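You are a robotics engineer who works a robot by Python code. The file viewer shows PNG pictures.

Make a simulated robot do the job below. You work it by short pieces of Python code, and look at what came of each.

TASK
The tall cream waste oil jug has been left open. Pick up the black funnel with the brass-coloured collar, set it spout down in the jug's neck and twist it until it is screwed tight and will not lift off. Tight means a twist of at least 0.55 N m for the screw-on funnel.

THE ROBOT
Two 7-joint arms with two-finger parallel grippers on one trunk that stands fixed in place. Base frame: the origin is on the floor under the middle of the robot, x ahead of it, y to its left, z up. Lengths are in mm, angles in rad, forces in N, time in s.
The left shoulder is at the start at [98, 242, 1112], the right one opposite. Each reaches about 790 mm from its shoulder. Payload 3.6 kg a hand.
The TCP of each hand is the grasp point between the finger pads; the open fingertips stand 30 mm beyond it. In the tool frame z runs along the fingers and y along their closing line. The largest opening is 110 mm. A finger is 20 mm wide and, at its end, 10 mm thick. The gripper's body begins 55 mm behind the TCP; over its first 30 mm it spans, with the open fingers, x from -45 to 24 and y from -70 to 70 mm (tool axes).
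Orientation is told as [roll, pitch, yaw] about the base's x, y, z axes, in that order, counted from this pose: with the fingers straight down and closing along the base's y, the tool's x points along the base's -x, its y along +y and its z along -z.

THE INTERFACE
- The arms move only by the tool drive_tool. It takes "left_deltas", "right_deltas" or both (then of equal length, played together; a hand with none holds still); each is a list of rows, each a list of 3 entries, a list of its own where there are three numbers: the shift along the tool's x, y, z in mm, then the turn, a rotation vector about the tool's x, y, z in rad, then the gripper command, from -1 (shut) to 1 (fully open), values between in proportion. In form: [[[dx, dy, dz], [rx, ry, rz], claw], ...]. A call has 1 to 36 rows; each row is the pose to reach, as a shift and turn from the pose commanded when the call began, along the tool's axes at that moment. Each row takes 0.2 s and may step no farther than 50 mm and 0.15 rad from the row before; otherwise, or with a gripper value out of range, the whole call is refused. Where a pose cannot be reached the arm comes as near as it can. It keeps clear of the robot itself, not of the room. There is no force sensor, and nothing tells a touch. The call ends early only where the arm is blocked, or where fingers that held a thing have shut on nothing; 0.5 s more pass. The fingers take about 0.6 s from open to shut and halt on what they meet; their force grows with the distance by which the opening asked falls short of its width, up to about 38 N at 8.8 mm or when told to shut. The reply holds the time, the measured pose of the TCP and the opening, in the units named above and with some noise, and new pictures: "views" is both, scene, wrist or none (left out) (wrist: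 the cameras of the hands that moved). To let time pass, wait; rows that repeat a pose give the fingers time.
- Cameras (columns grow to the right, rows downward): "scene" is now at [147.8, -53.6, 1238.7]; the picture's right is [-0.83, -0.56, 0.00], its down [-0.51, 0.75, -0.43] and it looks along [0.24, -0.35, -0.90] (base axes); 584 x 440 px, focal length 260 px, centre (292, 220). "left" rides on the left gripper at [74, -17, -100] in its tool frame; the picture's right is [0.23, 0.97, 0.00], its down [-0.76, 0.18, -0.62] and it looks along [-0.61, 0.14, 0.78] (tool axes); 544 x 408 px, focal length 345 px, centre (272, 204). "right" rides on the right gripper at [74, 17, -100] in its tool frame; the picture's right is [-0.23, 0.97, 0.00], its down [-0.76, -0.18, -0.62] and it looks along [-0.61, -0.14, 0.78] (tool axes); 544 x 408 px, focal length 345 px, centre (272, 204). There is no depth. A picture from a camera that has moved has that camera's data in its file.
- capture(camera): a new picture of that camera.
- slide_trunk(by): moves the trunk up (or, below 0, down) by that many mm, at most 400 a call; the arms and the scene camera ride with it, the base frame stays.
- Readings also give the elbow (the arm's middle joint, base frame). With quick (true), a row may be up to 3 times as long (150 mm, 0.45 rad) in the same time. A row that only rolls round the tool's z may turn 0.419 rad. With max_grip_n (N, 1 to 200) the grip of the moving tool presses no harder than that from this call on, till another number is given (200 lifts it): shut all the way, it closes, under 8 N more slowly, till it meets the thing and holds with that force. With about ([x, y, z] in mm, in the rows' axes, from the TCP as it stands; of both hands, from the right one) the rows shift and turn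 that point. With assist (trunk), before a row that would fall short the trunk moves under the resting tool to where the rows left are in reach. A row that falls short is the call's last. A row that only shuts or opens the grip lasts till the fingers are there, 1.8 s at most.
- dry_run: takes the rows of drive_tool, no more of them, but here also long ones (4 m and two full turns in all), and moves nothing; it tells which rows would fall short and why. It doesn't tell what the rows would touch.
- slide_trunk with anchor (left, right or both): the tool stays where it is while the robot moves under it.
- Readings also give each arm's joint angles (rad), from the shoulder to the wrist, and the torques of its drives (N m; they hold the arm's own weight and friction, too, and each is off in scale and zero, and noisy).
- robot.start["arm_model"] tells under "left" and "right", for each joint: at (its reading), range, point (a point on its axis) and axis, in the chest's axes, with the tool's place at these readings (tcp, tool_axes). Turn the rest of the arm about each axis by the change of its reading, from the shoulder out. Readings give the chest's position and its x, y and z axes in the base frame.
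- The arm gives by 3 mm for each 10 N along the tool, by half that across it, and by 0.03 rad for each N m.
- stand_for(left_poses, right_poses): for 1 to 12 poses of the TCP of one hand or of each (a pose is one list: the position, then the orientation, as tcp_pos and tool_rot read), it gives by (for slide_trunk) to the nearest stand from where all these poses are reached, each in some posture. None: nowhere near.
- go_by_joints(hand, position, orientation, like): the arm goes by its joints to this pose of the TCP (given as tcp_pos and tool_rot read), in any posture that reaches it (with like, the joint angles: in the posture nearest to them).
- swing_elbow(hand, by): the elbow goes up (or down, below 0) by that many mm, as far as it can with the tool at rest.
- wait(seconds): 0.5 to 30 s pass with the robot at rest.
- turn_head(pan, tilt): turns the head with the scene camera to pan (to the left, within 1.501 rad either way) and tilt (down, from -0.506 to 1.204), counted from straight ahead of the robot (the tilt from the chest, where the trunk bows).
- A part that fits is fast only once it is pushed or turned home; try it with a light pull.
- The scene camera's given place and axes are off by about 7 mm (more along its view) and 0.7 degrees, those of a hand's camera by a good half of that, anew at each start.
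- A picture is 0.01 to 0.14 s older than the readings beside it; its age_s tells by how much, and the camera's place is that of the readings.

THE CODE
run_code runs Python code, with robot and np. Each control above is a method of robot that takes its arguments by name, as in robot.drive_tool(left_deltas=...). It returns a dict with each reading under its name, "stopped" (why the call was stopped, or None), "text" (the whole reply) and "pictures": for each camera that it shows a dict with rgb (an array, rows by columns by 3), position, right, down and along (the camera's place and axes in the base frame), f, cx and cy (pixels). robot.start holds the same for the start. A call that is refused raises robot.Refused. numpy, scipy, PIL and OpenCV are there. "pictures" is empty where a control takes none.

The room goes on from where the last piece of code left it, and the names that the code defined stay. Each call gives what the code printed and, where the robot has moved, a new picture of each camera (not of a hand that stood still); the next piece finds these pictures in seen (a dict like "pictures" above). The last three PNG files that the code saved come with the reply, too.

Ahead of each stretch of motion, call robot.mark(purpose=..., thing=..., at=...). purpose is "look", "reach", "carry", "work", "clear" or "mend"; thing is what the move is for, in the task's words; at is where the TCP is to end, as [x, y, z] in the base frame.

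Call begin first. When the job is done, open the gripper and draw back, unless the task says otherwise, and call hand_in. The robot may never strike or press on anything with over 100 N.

Request:
begin()

```text
The code runs in /workdir/runs/start0.
clock: 0.0
left_tcp_pos: [347.6, -15.7, 839.9]
left_tool_rot: [0.0, -0.001, 0.0]
left_width: 110.0
left_joint angles: [1.459, 0.182, -1.557, 2.025, 1.95, -2.054, 2.517]
left_joint torques: [13.33, -1.88, 6.89, 1.72, 0.04, 0.06, -0.04]
left_elbow: [392.6, 267.1, 1012.3]
right_tcp_pos: [291.3, -332.3, 805.2]
right_tool_rot: [0.0, 0.002, 0.003]
right_width: 109.9
right_joint angles: [0.365, 1.52, -0.677, 2.508, 1.56, -1.56, 1.478]
right_joint torques: [4.71, 9.29, 5.04, 2.27, -0.1, -0.04, -0.07]
right_elbow: [125.1, -553.0, 1082.7]
trunk travel left (down, up): [-230.0, 533.0]
chest position: [78.9, 0.6, 1117.2]
chest axes: [[0.9759, 0.0, -0.2181], [0.0, 1.0, 0.0002], [0.2181, -0.0002, 0.9759]]
head pan, tilt: [-0.974, 1.129]
at 0 s; pictures: scene, right, left
```

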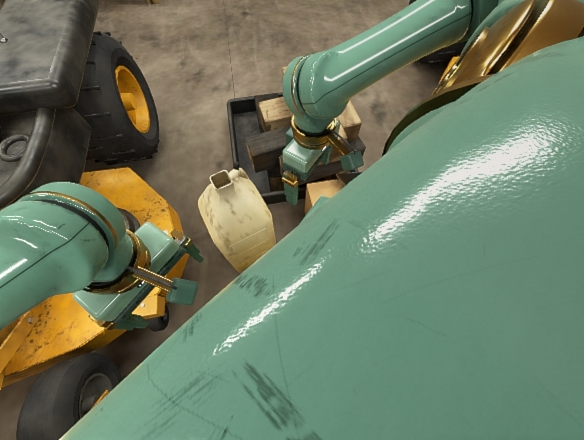

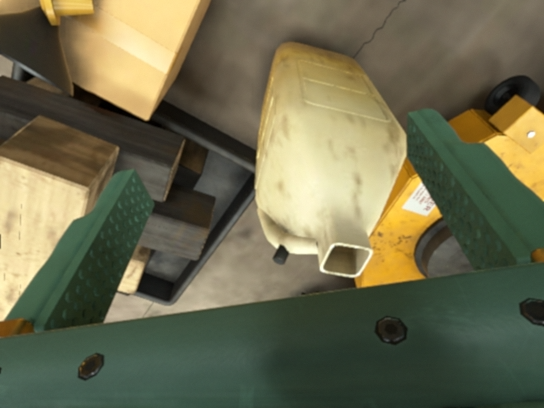

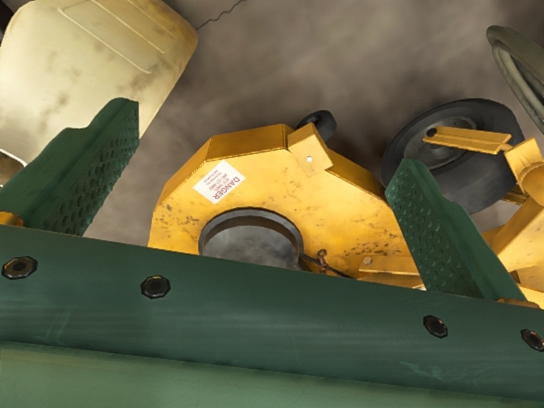

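```python
import numpy as np, json
from PIL import Image
s=robot.start
print(s.keys())
for k,v in s['pictures'].items():
    print(k,{a:b for a,b in v.items() if a!='rgb'})
    Image.fromarray(v['rgb']).resize((v['rgb'].shape[1]*2,v['rgb'].shape[0]*2),Image.LANCZOS).save(f'{k}0.png')
print(s['arm_model'])
print(s['text'])
```

```text
dict_keys(['stopped', 'text', 'clock', 'left_tcp_pos', 'left_tool_rot', 'left_width', 'left_joint angles', 'left_joint torques', 'left_elbow', 'right_tcp_pos', 'right_tool_rot', 'right_width', 'right_joint angles', 'right_joint torques', 'right_elbow', 'trunk travel left (down, up)', 'chest position', 'chest axes', 'head pan, tilt', 'pictures', 'arm_model'])
scene {'position': array([ 147.8,  -53.6, 1238.7]), 'right': array([-8.275e-01, -5.615e-01,  3.000e-04]), 'down': array([-0.5079,  0.7483, -0.4267]), 'along': array([ 0.2394, -0.3532, -0.9044]), 'f': 260.5, 'cx': 292.0, 'cy': 220.0, 'age_s': 0.033}
right {'position': array([ 216.2, -314.1,  904.9]), 'right': array([ 0.2247,  0.9745, -0.002 ]), 'down': array([ 0.7624, -0.1745,  0.6232]), 'along': array([ 0.607 , -0.1415, -0.782 ]), 'f': 345.4, 'cx': 272.0, 'cy': 204.0, 'age_s': 0.043}
left {'position': array([273.7, -32.6, 940.6]), 'right': array([-2.286e-01,  9.735e-01,  1.000e-04]), 'down': array([0.7609, 0.1787, 0.6238]), 'along': array([ 0.6073,  0.1427, -0.7816]), 'f': 345.4, 'cx': 272.0, 'cy': 204.0, 'age_s': 0.033}
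{'left': {'at': [1.45979, 0.18186, -1.55736, 2.02545, 1.94866, -2.05443, 2.51711], 'range': [[-1.15192, 2.96706], [-0.40143, 2.56563], [-2.56563, 2.56563], [0.03491, 2.51327], [-2.86234, 2.86234], [-2.86234, 2.86234], [-3.00197, 3.00197]], 'point': [[19.4, 173.9, 0.1], [19.4, 241.9, 0.1], [110.9, 258.8, -10.0], [329.7, 269.7, -33.9], [333.0, 173.1, -33.0], [280.9, -15.5, -24.8], [292.9, -15.6, -78.5]], 'axis': [[0.0, -1.0, 0.0002], [0.1104, 0.0002, 0.9939], [-0.9775, -0.1808, 0.1086], [-0.1079, -0.0134, -0.9941], [0.2664, 0.9629, -0.042], [-0.6031, 0.7027, 0.3774], [-0.218, 0.0005, 0.9759]], 'slides': [False, False, False, False, False, False, False], 'tcp': [322.3, -15.6, -210.2], 'tool_axes': [[-0.9759, 0.0, -0.218], [0.0001, 1.0, -0.0005], [0.218, -0.0005, -0.9759]]}, 'right': {'at': [0.36495, 1.52018, -0.67701, 2.50821, 1.56015, -1.5598, 1.47899], 'range': [[-1.15192, 2.96706], [-0.40143, 2.56563], [-2.56563, 2.56563], [0.03491, 2.51327], [-2.86234, 2.86234], [-2.86234, 2.86234], [-3.00197, 3.00197]], 'point': [[19.4, -173.5, 0.2], [19.4, -241.5, 0.2], [21.1, -335.0, -4.2], [52.8, -552.2, -23.4], [126.0, -492.8, -44.6], [233.5, -331.5, -72.6], [245.4, -331.5, -126.3]], 'axis': [[0.0, -1.0, 0.0002], [-0.934, 0.0, -0.3574], [0.0181, -0.9987, -0.0471], [0.3069, -0.0393, 0.9509], [0.5487, 0.8237, -0.143], [0.9506, -0.0782, -0.3004], [0.2177, -0.0008, -0.976]], 'slides': [False, False, False, False, False, False, False], 'tcp': [274.8, -331.6, -258.0], 'tool_axes': [[-0.976, -0.0019, -0.2177], [-0.0017, 1.0, -0.0012], [0.2177, -0.0008, -0.976]]}}
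clock: 0.0
left_tcp_pos: [347.6, -15.7, 839.9]
left_tool_rot: [0.0, -0.001, 0.0]
left_width: 110.0
left_joint angles: [1.459, 0.182, -1.557, 2.025, 1.95, -2.054, 2.517]
left_joint torques: [13.33, -1.88, 6.89, 1.72, 0.04, 0.06, -0.04]
left_elbow: [392.6, 267.1, 1012.3]
right_tcp_pos: [291.3, -332.3, 805.2]
right_tool_rot: [0.0, 0.002, 0.003]
right_width: 109.9
right_joint angles: [0.365, 1.52, -0.677, 2.508, 1.56, -1.56, 1.478]
right_joint torques: [4.71, 9.29, 5.04, 2.27, -0.1, -0.04, -0.07]
right_elbow: [125.1, -553.0, 1082.7]
trunk travel left (down, up): [-230.0, 533.0]
chest position: [78.9, 0.6, 1117.2]
chest axes: [[0.9759, 0.0, -0.2181], [0.0, 1.0, 0.0002], [0.2181, -0.0002, 0.9759]]
head pan, tilt: [-0.974, 1.129]
at 0 s; pictures: scene0.png, right0.png, left0.png
```

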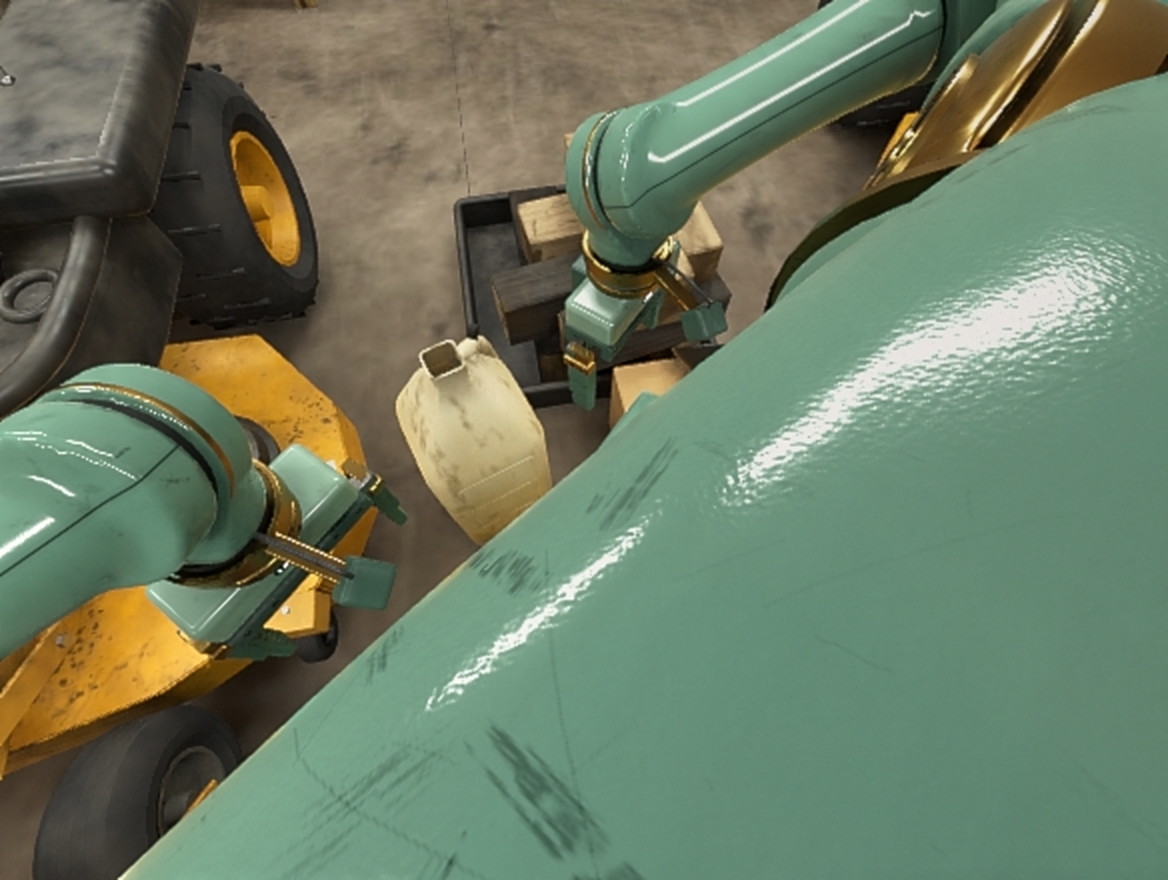

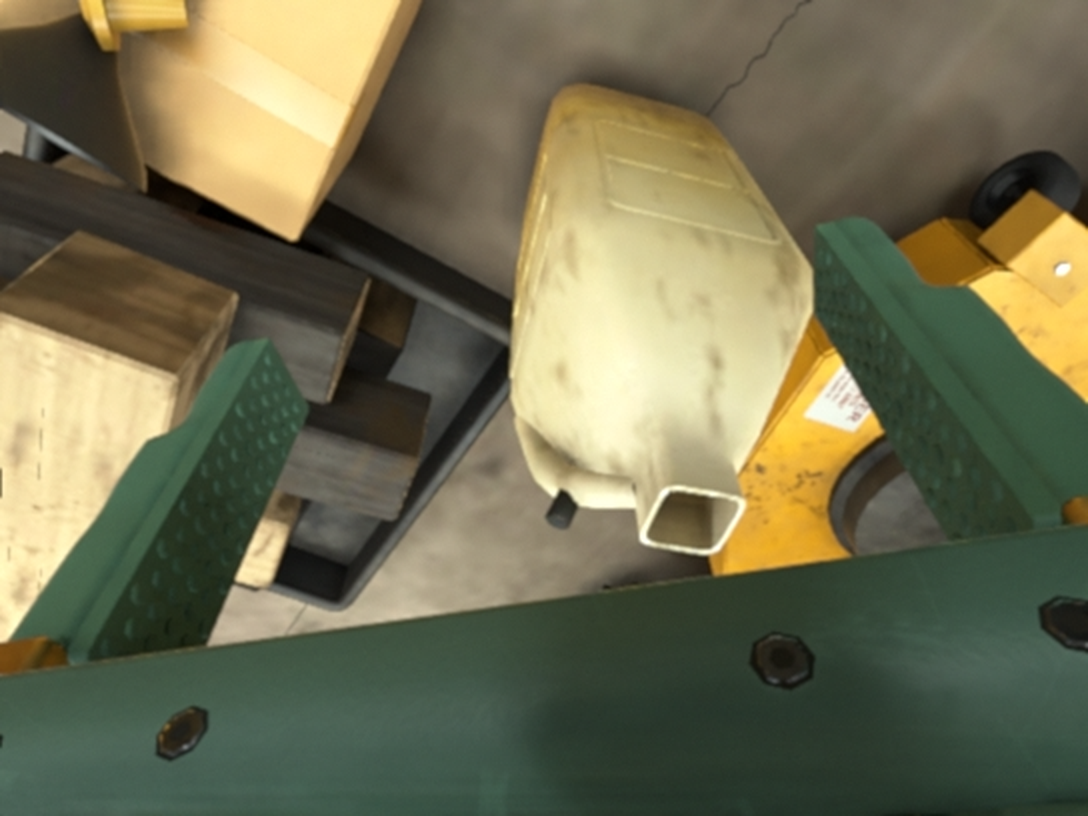

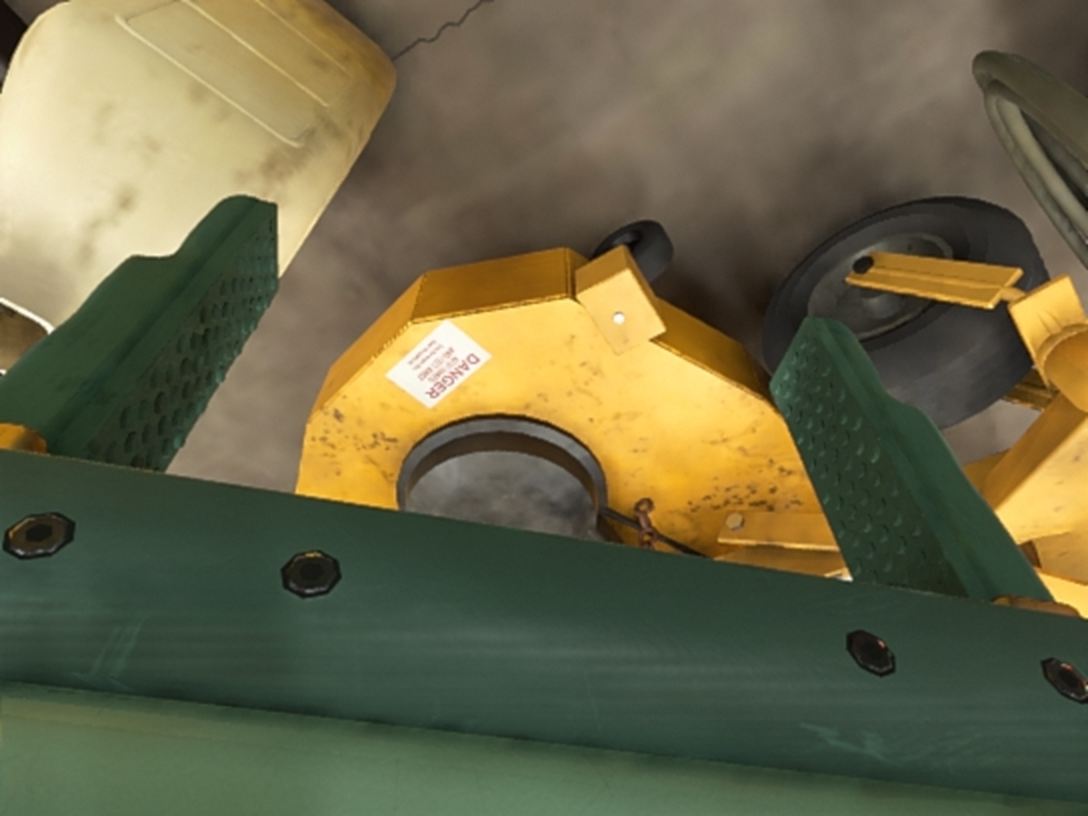

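```python
from scipy.spatial.transform import Rotation as Rot
import cv2
def ray(p,u,v):
    d=np.array(p['along'])+(u-p['cx'])/p['f']*np.array(p['right'])+(v-p['cy'])/p['f']*np.array(p['down'])
    return np.array(p['position'],float), d/np.linalg.norm(d)
def tri(*obs):
    A=np.zeros((3,3));b=np.zeros(3);R=[]
    for p,u,v in obs:
        o,d=ray(p,u,v);M=np.eye(3)-np.outer(d,d);A+=M;b+=M@o;R.append((o,M))
    x=np.linalg.solve(A,b)
    return x.round(1),[round(float(np.linalg.norm(M@(x-o))),1) for o,M in R]
def atz(p,u,v,z):
    o,d=ray(p,u,v);return (o+d*(z-o[2])/d[2]).round(1)
def proj(p,X):
    d=np.array(X,float)-p['position'];z=d@p['along']
    return np.stack([p['cx']+p['f']*(d@p['right'])/z,p['cy']+p['f']*(d@p['down'])/z],-1)
def crop(p,box,name,k=6,gamma=1.0):
    im=p['rgb'] if isinstance(p,dict) else p
    im=(255*(im/255.)**gamma).astype(np.uint8)
    c=Image.fromarray(im).crop(box);c=c.resize((c.width*k,c.height*k),Image.BICUBIC);c.save(name)
S0=s['pictures']['scene'];R0=s['pictures']['right'];L0=s['pictures']['left']
print(tri((S0,221,179.5),(R0,346,260)))
print('box corner',tri((S0,307,184),(R0,148,120)))
crop(S0,(190,150,370,230),'a.png',6)
crop(R0,(0,0,220,130),'b.png',5,0.7)
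crop(R0,(260,200,400,300),'c.png',8)
```

```text
(array([ 563.6, -295.9,  599.6]), [1.2, 1.2])
box corner (array([ 461.6, -638. ,  229.9]), [1.4, 1.4])
at 0 s; pictures: a.png, b.png, c.png
```

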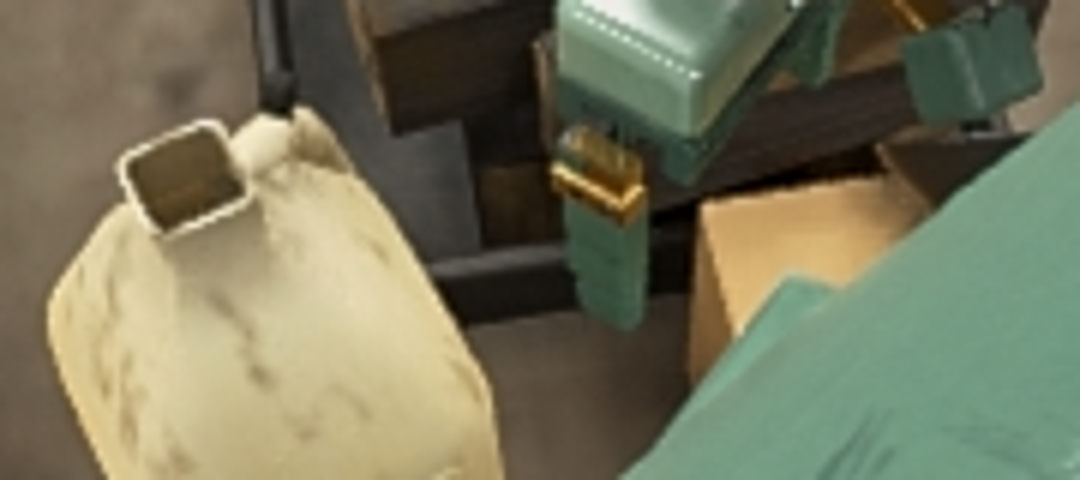

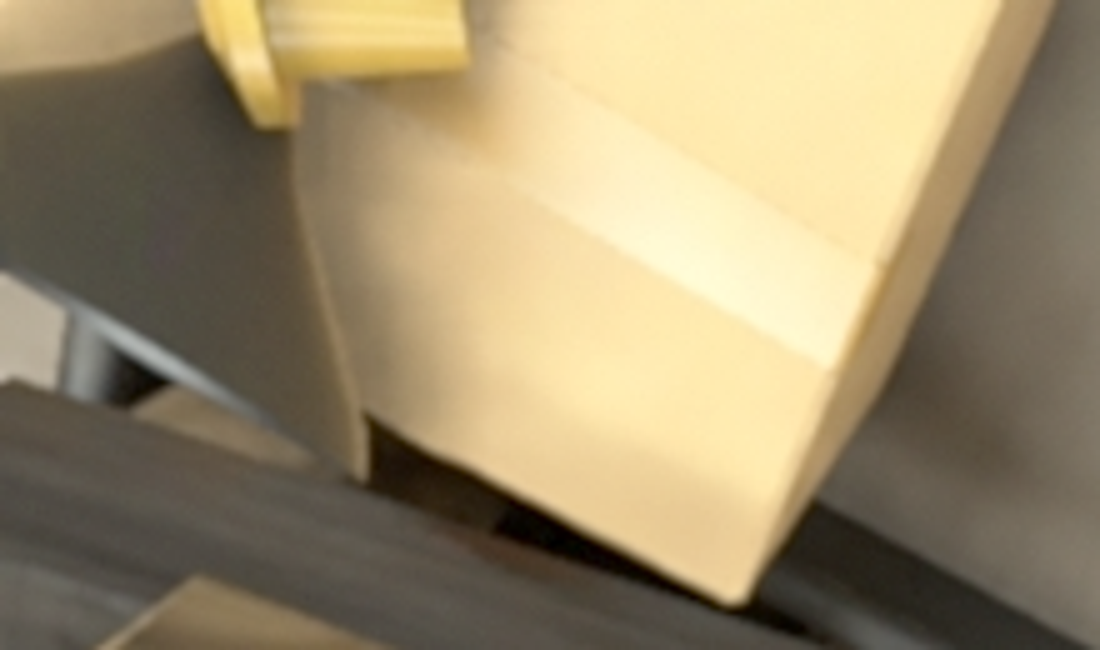

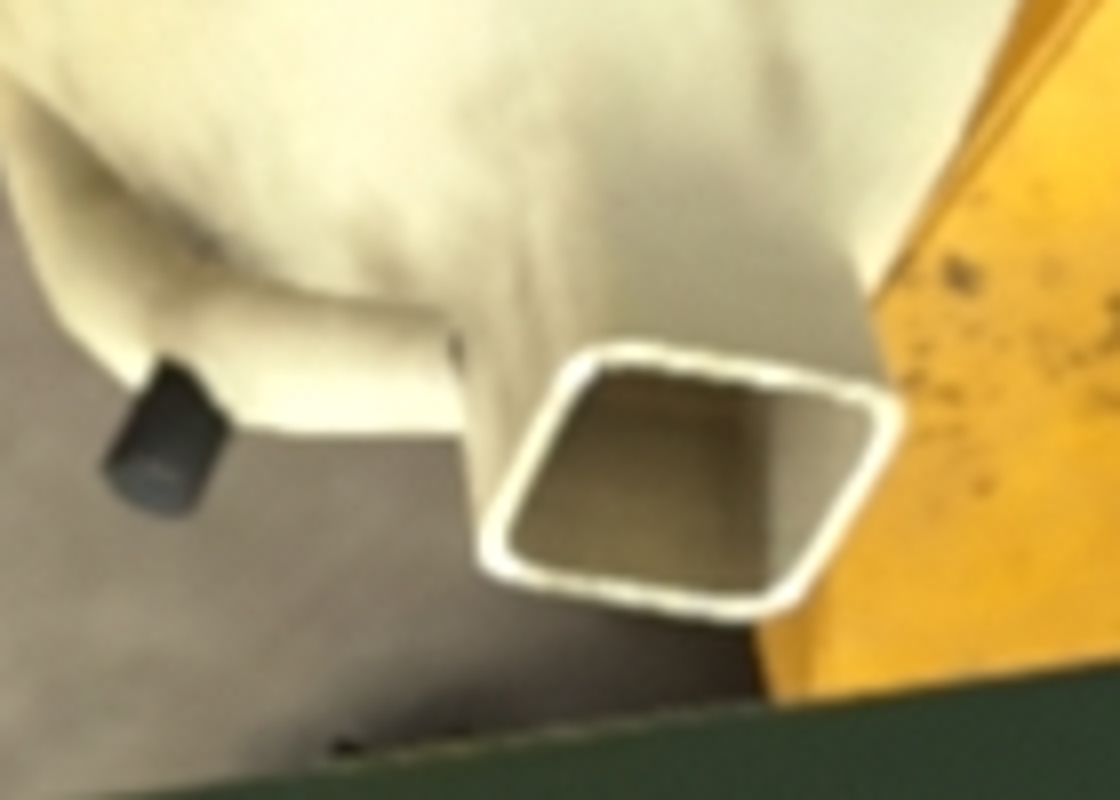

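```python
robot.mark(purpose="look",thing="black funnel with the brass-coloured collar",at=[291,-332,805])
r=robot.turn_head(pan=-0.3,tilt=1.13)
print(r['text'])
S1=r['pictures']['scene'];print({a:b for a,b in S1.items() if a!='rgb'})
crop(S1,(0,0,584,440),'a.png',2)
```

```text
clock: 1.4
left_tcp_pos: [347.6, -15.7, 839.9]
left_tool_rot: [0.0, -0.001, 0.0]
left_width: 110.0
left_joint angles: [1.459, 0.182, -1.557, 2.025, 1.95, -2.054, 2.517]
left_joint torques: [13.02, -1.99, 6.94, 1.55, -0.01, 0.13, -0.05]
left_elbow: [392.6, 267.1, 1012.3]
right_tcp_pos: [291.3, -332.3, 805.2]
right_tool_rot: [0.0, 0.002, 0.003]
right_width: 109.9
right_joint angles: [0.365, 1.52, -0.677, 2.508, 1.56, -1.56, 1.478]
right_joint torques: [4.62, 9.16, 4.99, 2.29, -0.13, -0.05, -0.09]
right_elbow: [125.1, -553.0, 1082.7]
trunk travel left (down, up): [-230.0, 533.0]
chest position: [78.9, 0.6, 1117.2]
chest axes: [[0.9759, 0.0, -0.2181], [0.0, 1.0, 0.0002], [0.2181, -0.0002, 0.9759]]
head pan, tilt: [-0.3, 1.129]
{'position': array([ 173.2,  -19.3, 1238.7]), 'right': array([-0.2954, -0.9554,  0.    ]), 'down': array([-0.8641,  0.2672, -0.4266]), 'along': array([ 0.4076, -0.126 , -0.9044]), 'f': 260.5, 'cx': 292.0, 'cy': 220.0, 'age_s': 0.05}
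at 1 s; pictures: scene, a.png
```

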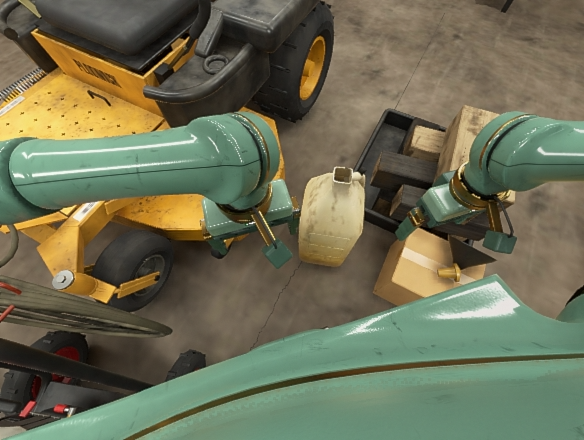

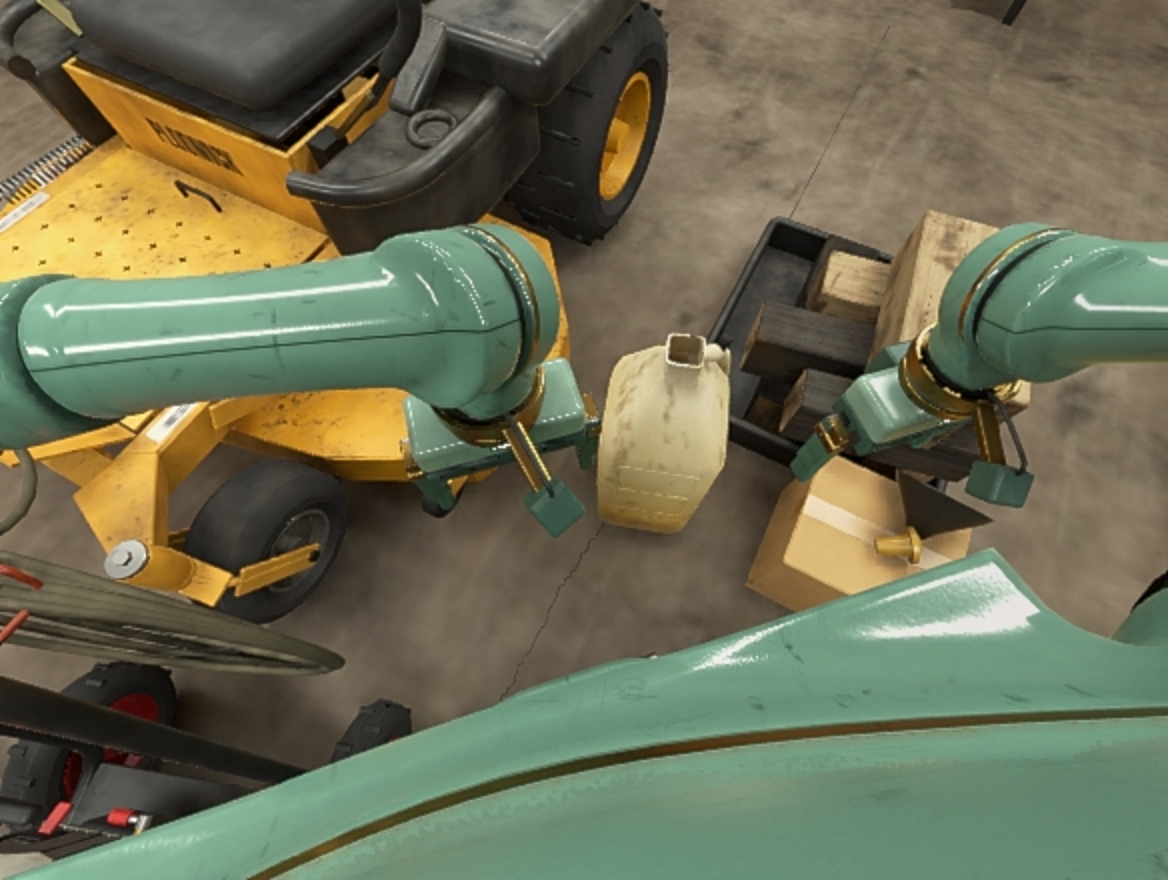

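```python
def avgcap(cam,n=6):
    ps=[]
    for i in range(n):
        r=robot.capture(camera=cam); ps.append(r['pictures'][cam])
    p=dict(ps[-1]); p['rgb']=np.mean([q['rgb'].astype(float) for q in ps],0)
    for k in ['position','right','down','along']:
        p[k]=np.mean([q[k] for q in ps],0)
    return p
crop(S1,(365,205,525,315),'a.png',7,0.7)
crop(S1,(290,150,380,280),'b.png',7)
print(tri((S1,342.5,175),(R0,346,260),(S0,221,179.5)))
print('box corner',tri((S1,418,228.5),(R0,148,120)),tri((S0,307,184),(R0,148,120)))
print('spout tip',tri((S1,438,273),(R0,93,5)))
print('rim corner',tri((S1,448,235),(R0,73,96)))
```

```text
(array([ 560.1, -295.1,  601.3]), [3.2, 2.7, 1.5])
box corner (array([ 392.4, -548.7,  407.7]), [6.2, 6.2]) (array([ 461.6, -638. ,  229.9]), [1.4, 1.4])
spout tip (array([ 244.1, -642.3,  220.6]), [2.9, 2.9])
rim corner (array([ 356.6, -701.4,  316.2]), [4.7, 4.7])
at 1 s; pictures: a.png, b.png
```

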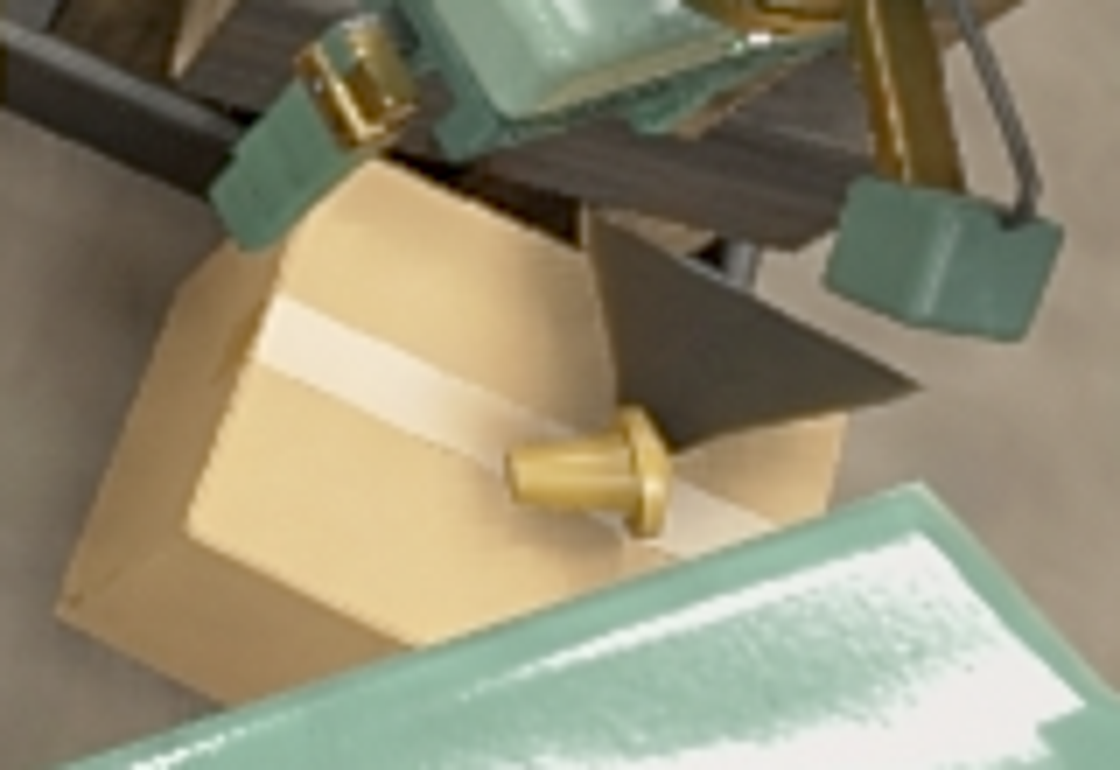

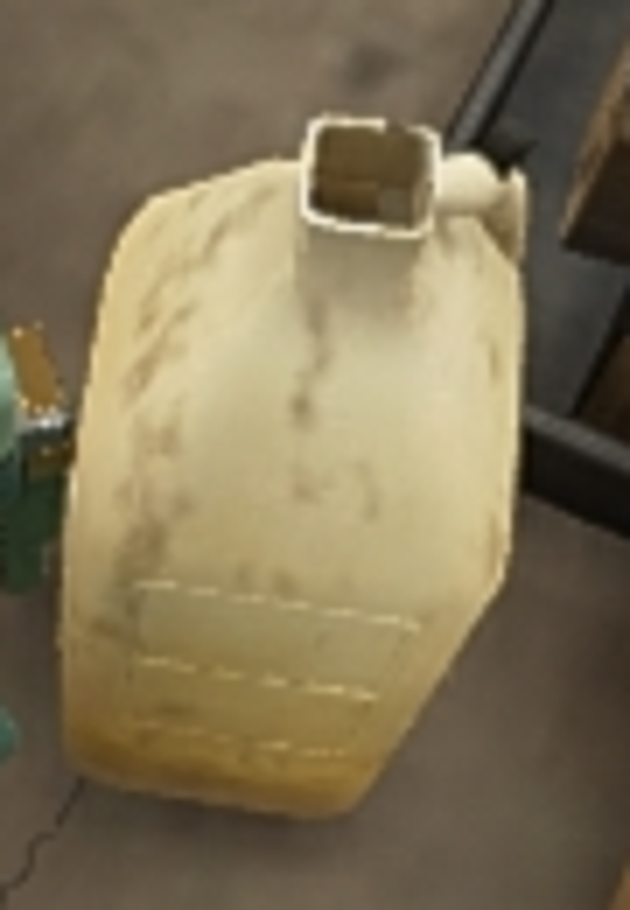

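```python
fb=atz(S1,373.1,292.1,0);print(fb)
for z in range(200,460,20): print(z,atz(S1,391.9,280.7,z))
for z in (260,300,340):
    print(z,'box',[atz(S1,u,v,z) for u,v in [(391.9,280.7),(418,227.5),(486,264)]])
    print(' spout tip',atz(S1,438,273,z+20),'collar',atz(S1,457.5,272.5,z+30),'rim',atz(S1,448.5,234,z+80),atz(S1,496.5,260,z+80))
S1a=avgcap('scene',8);R1a=avgcap('right',8)
crop(S1a,(425,220,510,295),'a.png',12,0.6)
crop(R1a,(0,0,120,110),'b.png',9,0.6)
```

```text
[ 265.8 -442.7    0. ]
200 [ 269.4 -464.4  200. ]
220 [ 267.5 -455.8  220. ]
240 [ 265.7 -447.2  240. ]
260 [ 263.8 -438.7  260. ]
280 [ 262.  -430.1  280. ]
300 [ 260.1 -421.5  300. ]
320 [ 258.3 -413.   320. ]
340 [ 256.4 -404.4  340. ]
360 [ 254.6 -395.8  360. ]
380 [ 252.7 -387.3  380. ]
400 [ 250.9 -378.7  400. ]
420 [ 249.  -370.1  420. ]
440 [ 247.2 -361.5  440. ]
260 box [array([ 263.8, -438.7,  260. ]), array([ 429.3, -639. ,  260. ]), array([ 215. , -813.5,  260. ])]
 spout tip [ 237.3 -606.5  280. ] collar [ 217.1 -669.9  290. ] rim [ 351.2 -683.7  340. ] [ 213.1 -793.   340. ]
300 box [array([ 260.1, -421.5,  300. ]), array([ 418.8, -613.7,  300. ]), array([ 213.2, -781. ,  300. ])]
 spout tip [ 234.6 -582.   320. ] collar [ 215.2 -642.4  330. ] rim [ 343.3 -654.2  380. ] [ 211.3 -758.6  380. ]
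340 box [array([ 256.4, -404.4,  340. ]), array([ 408.3, -588.3,  340. ]), array([ 211.5, -748.6,  340. ])]
 spout tip [ 231.9 -557.5  360. ] collar [ 213.4 -615.   370. ] rim [ 335.4 -624.6  420. ] [ 209.5 -724.1  420. ]
at 1 s; pictures: a.png, b.png
```

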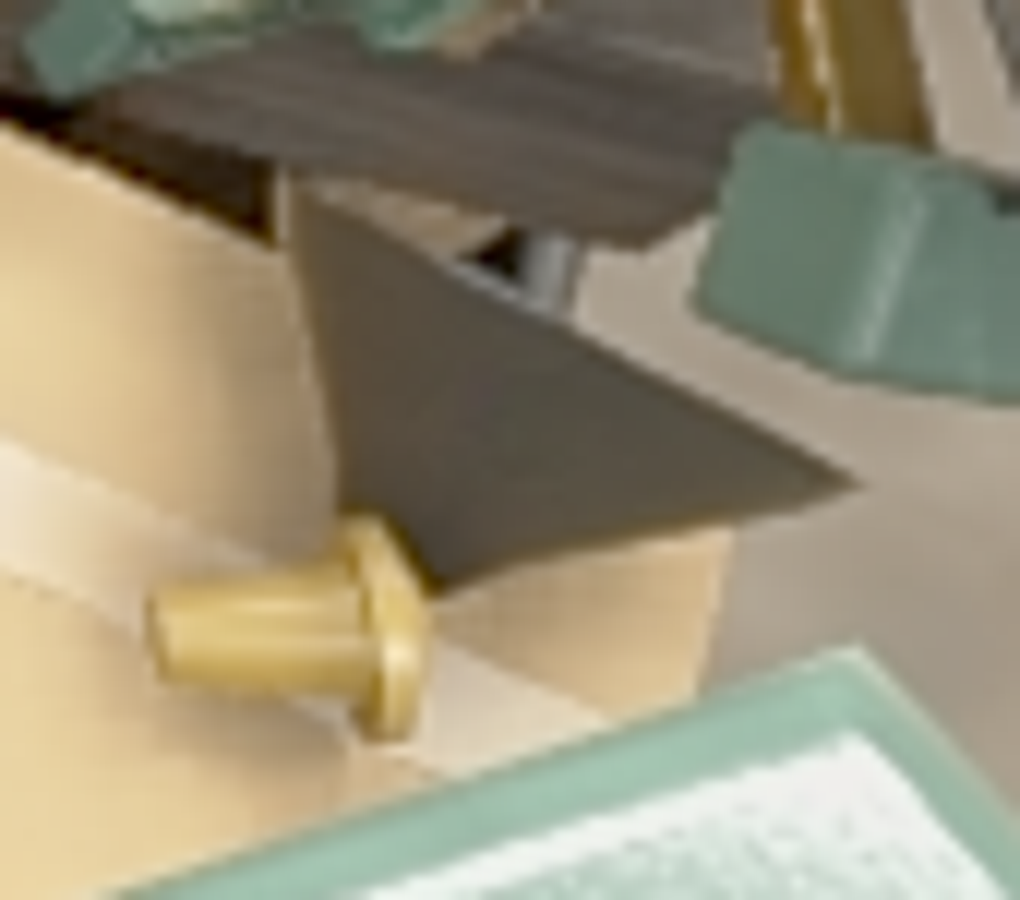

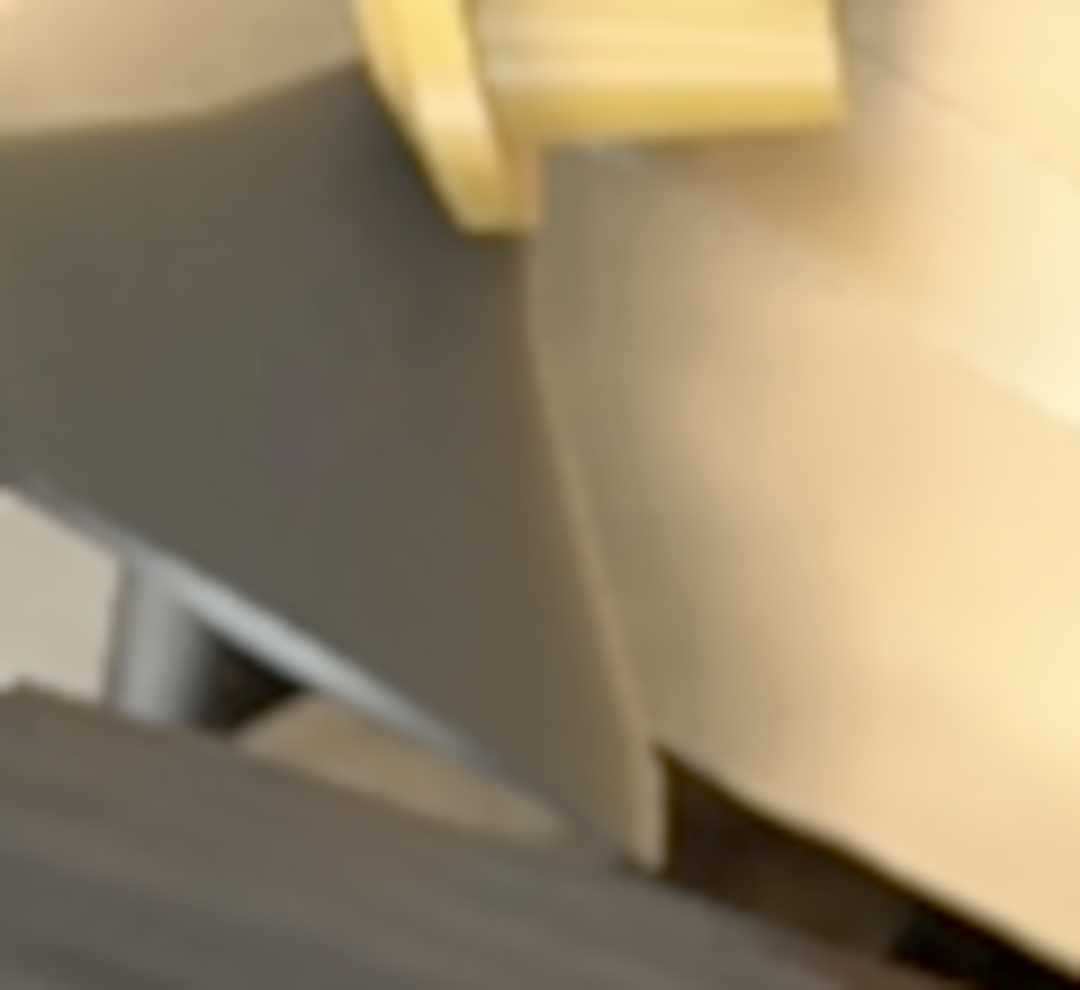

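```python
for pose in ([220,-680,290,0,0,0],[220,-680,290,-0.4,0,0],[220,-680,290,0,0.4,1.57],[280,-740,360,0,0,0],[280,-740,360,-0.3,0,0],[280,-740,360,0.5,0,0],[560,-295,720,0,0,0],[560,-295,620,0,-1.57,0]):
    try:
        r=robot.stand_for(right_poses=[pose]);print(pose,r['text'])
    except Exception as e: print(pose,e)
```

```text
[220, -680, 290, 0, 0, 0] by: None
[220, -680, 290, -0.4, 0, 0] by: None
[220, -680, 290, 0, 0.4, 1.57] by: None
[280, -740, 360, 0, 0, 0] by: None
[280, -740, 360, -0.3, 0, 0] by: None
[280, -740, 360, 0.5, 0, 0] by: None
[560, -295, 720, 0, 0, 0] by: -100.0
[560, -295, 620, 0, -1.57, 0] by: -100.0
at 1 s; pictures: scene
```

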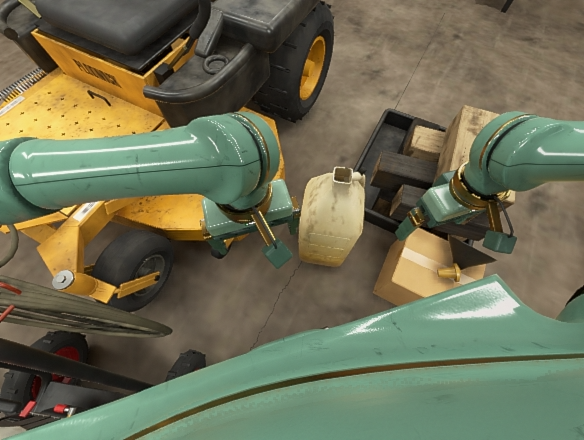

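```python
import time
for z in (290,330,370,410,450):
    P=atz(S1,457.5,272.5,z)
    out=[]
    for o in ([0,0,0],[-0.4,0,0],[-0.7,0,0],[-1.0,0,0]):
        r=robot.stand_for(right_poses=[list(map(float,P))+o]);out.append(r['text'])
    print(P,out)
```

```text
[ 217.1 -669.9  290. ] ['by: None', 'by: -200.0', 'by: -200.0', 'by: None']
[ 215.2 -642.4  330. ] ['by: -200.0', 'by: -200.0', 'by: -200.0', 'by: -200.0']
[ 213.4 -615.   370. ] ['by: -200.0', 'by: -200.0', 'by: -200.0', 'by: -200.0']
[ 211.5 -587.6  410. ] ['by: -200.0', 'by: -200.0', 'by: -200.0', 'by: -200.0']
[ 209.7 -560.1  450. ] ['by: -200.0', 'by: -100.0', 'by: -100.0', 'by: -200.0']
at 1 s; pictures: scene
```

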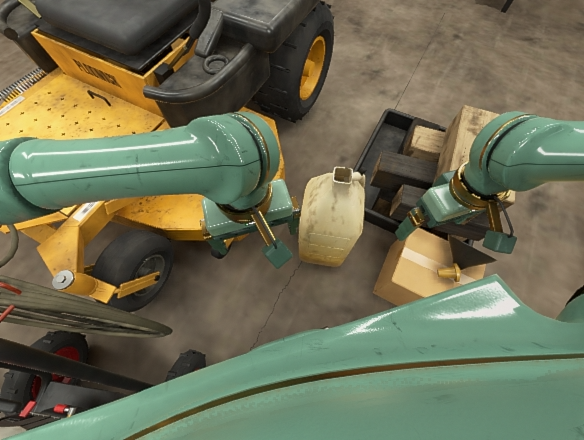

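```python
print([atz(S1,u,v,0) for u,v in [(300,260),(340,267)]])
robot.mark(purpose="reach",thing="black funnel with the brass-coloured collar",at=[291,-332,605])
r=robot.slide_trunk(by=-200)
print(r['text'])
S2=avgcap('scene',6);R2=avgcap('right',4)
print({a:b for a,b in S2.items() if a!='rgb'})
crop(S2,(0,0,584,440),'a.png',2)
```

```text
[array([ 512.7, -165.3,    0. ]), array([ 422.2, -339.7,    0. ])]
clock: 4.5
left_tcp_pos: [353.2, -16.0, 615.0]
left_tool_rot: [-0.004, 0.126, 0.0]
left_width: 110.0
left_joint angles: [1.922, 0.093, -1.838, 2.161, 1.887, -1.62, 2.574]
left_joint torques: [11.44, -0.54, 6.3, 1.01, 0.06, 0.18, -0.06]
left_elbow: [496.6, 241.5, 852.9]
right_tcp_pos: [291.1, -332.8, 559.6]
right_tool_rot: [-0.003, 0.271, 0.002]
right_width: 109.9
right_joint angles: [0.365, 1.525, -0.677, 2.513, 1.555, -1.557, 1.482]
right_joint torques: [3.02, 8.55, 3.27, 2.96, 0.1, -0.15, -0.13]
right_elbow: [205.6, -553.1, 872.1]
trunk travel left (down, up): [-30.0, 733.0]
chest position: [170.9, 1.0, 916.4]
chest axes: [[0.8799, 0.0001, -0.4752], [0.0, 1.0, 0.0002], [0.4752, -0.0002, 0.8799]]
head pan, tilt: [-0.3, 1.129]
{'position': array([ 291.8,  -19.3, 1026.1]), 'right': array([-0.2953, -0.9554,  0.    ]), 'down': array([-0.8642,  0.2671, -0.4263]), 'along': array([ 0.4073, -0.1259, -0.9046]), 'f': 260.5, 'cx': 292.0, 'cy': 220.0, 'age_s': 0.029}
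at 5 s; pictures: scene, right, left, a.png
```

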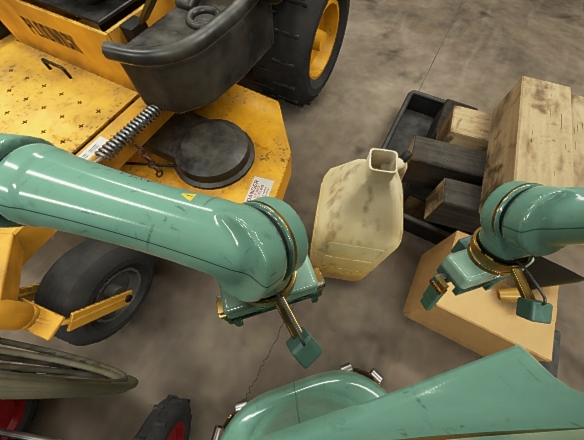

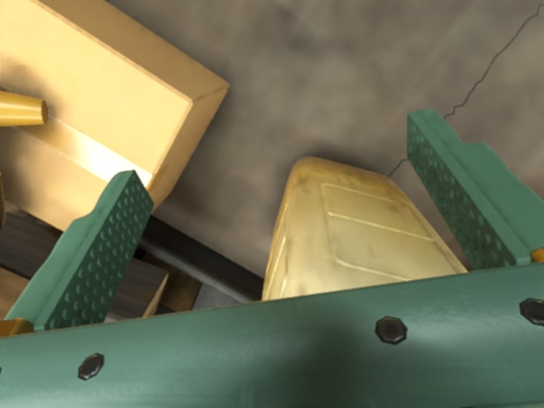

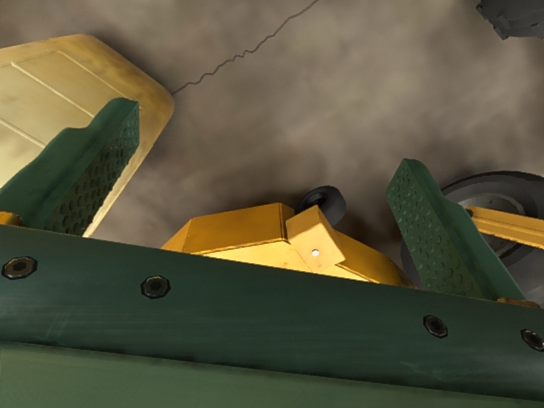

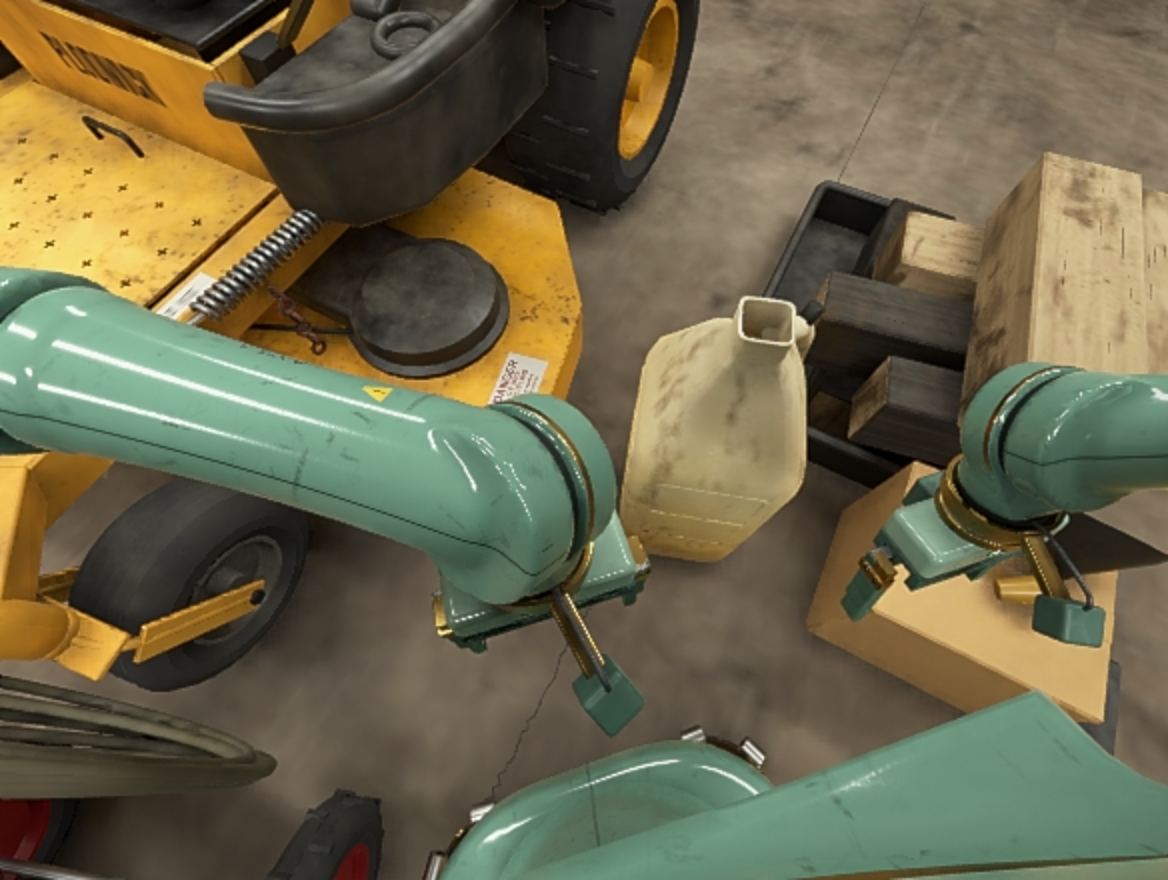

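```python
print('neck',tri((S1,342.5,175),(R0,346,260),(S0,221,179.5),(S2,383.5,160.5)))
print('tip',tri((S1,438,273),(R2,44.5,111.5),(S2,498.5,294.5)))
print('boxtop corner',tri((S1,391.9,280.7),(R2,192,100.5)))
print('box floor corner',tri((S1,373.1,292.1),(R2,229,85),(S2,403.5,315)))
print('box far corner',tri((S1,418,227.5),(R0,148,120),(S2,458,231)))
print({a:b for a,b in R2.items() if a!='rgb'})
crop(R2,(0,40,160,240),'a.png',5,0.7)
crop(S2,(464,230,584,370),'b.png',7,0.7)
crop(S2,(350,135,430,195),'c.png',12,1)
```

```text
neck (array([ 558.2, -294.7,  602.2]), [2.2, 3.4, 2.5, 2.8])
tip (array([ 239.7, -607.9,  279.7]), [2.6, 4.8, 2.3])
boxtop corner (array([ 270. , -456.1,  217.6]), [2.3, 2.3])
box floor corner (array([ 265.3, -440.9,    8.3]), [0.9, 6.9, 6.6])
box far corner (array([ 437.6, -619.4,  273.9]), [15.8, 9.1, 9.0])
{'position': array([ 247.2, -314.2,  676.1]), 'right': array([ 0.2177,  0.9741, -0.0611]), 'down': array([ 0.9007, -0.1764,  0.397 ]), 'along': array([ 0.3759, -0.1415, -0.9158]), 'f': 345.4, 'cx': 272.0, 'cy': 204.0, 'age_s': 0.039}
at 5 s; pictures: a.png, b.png, c.png
```

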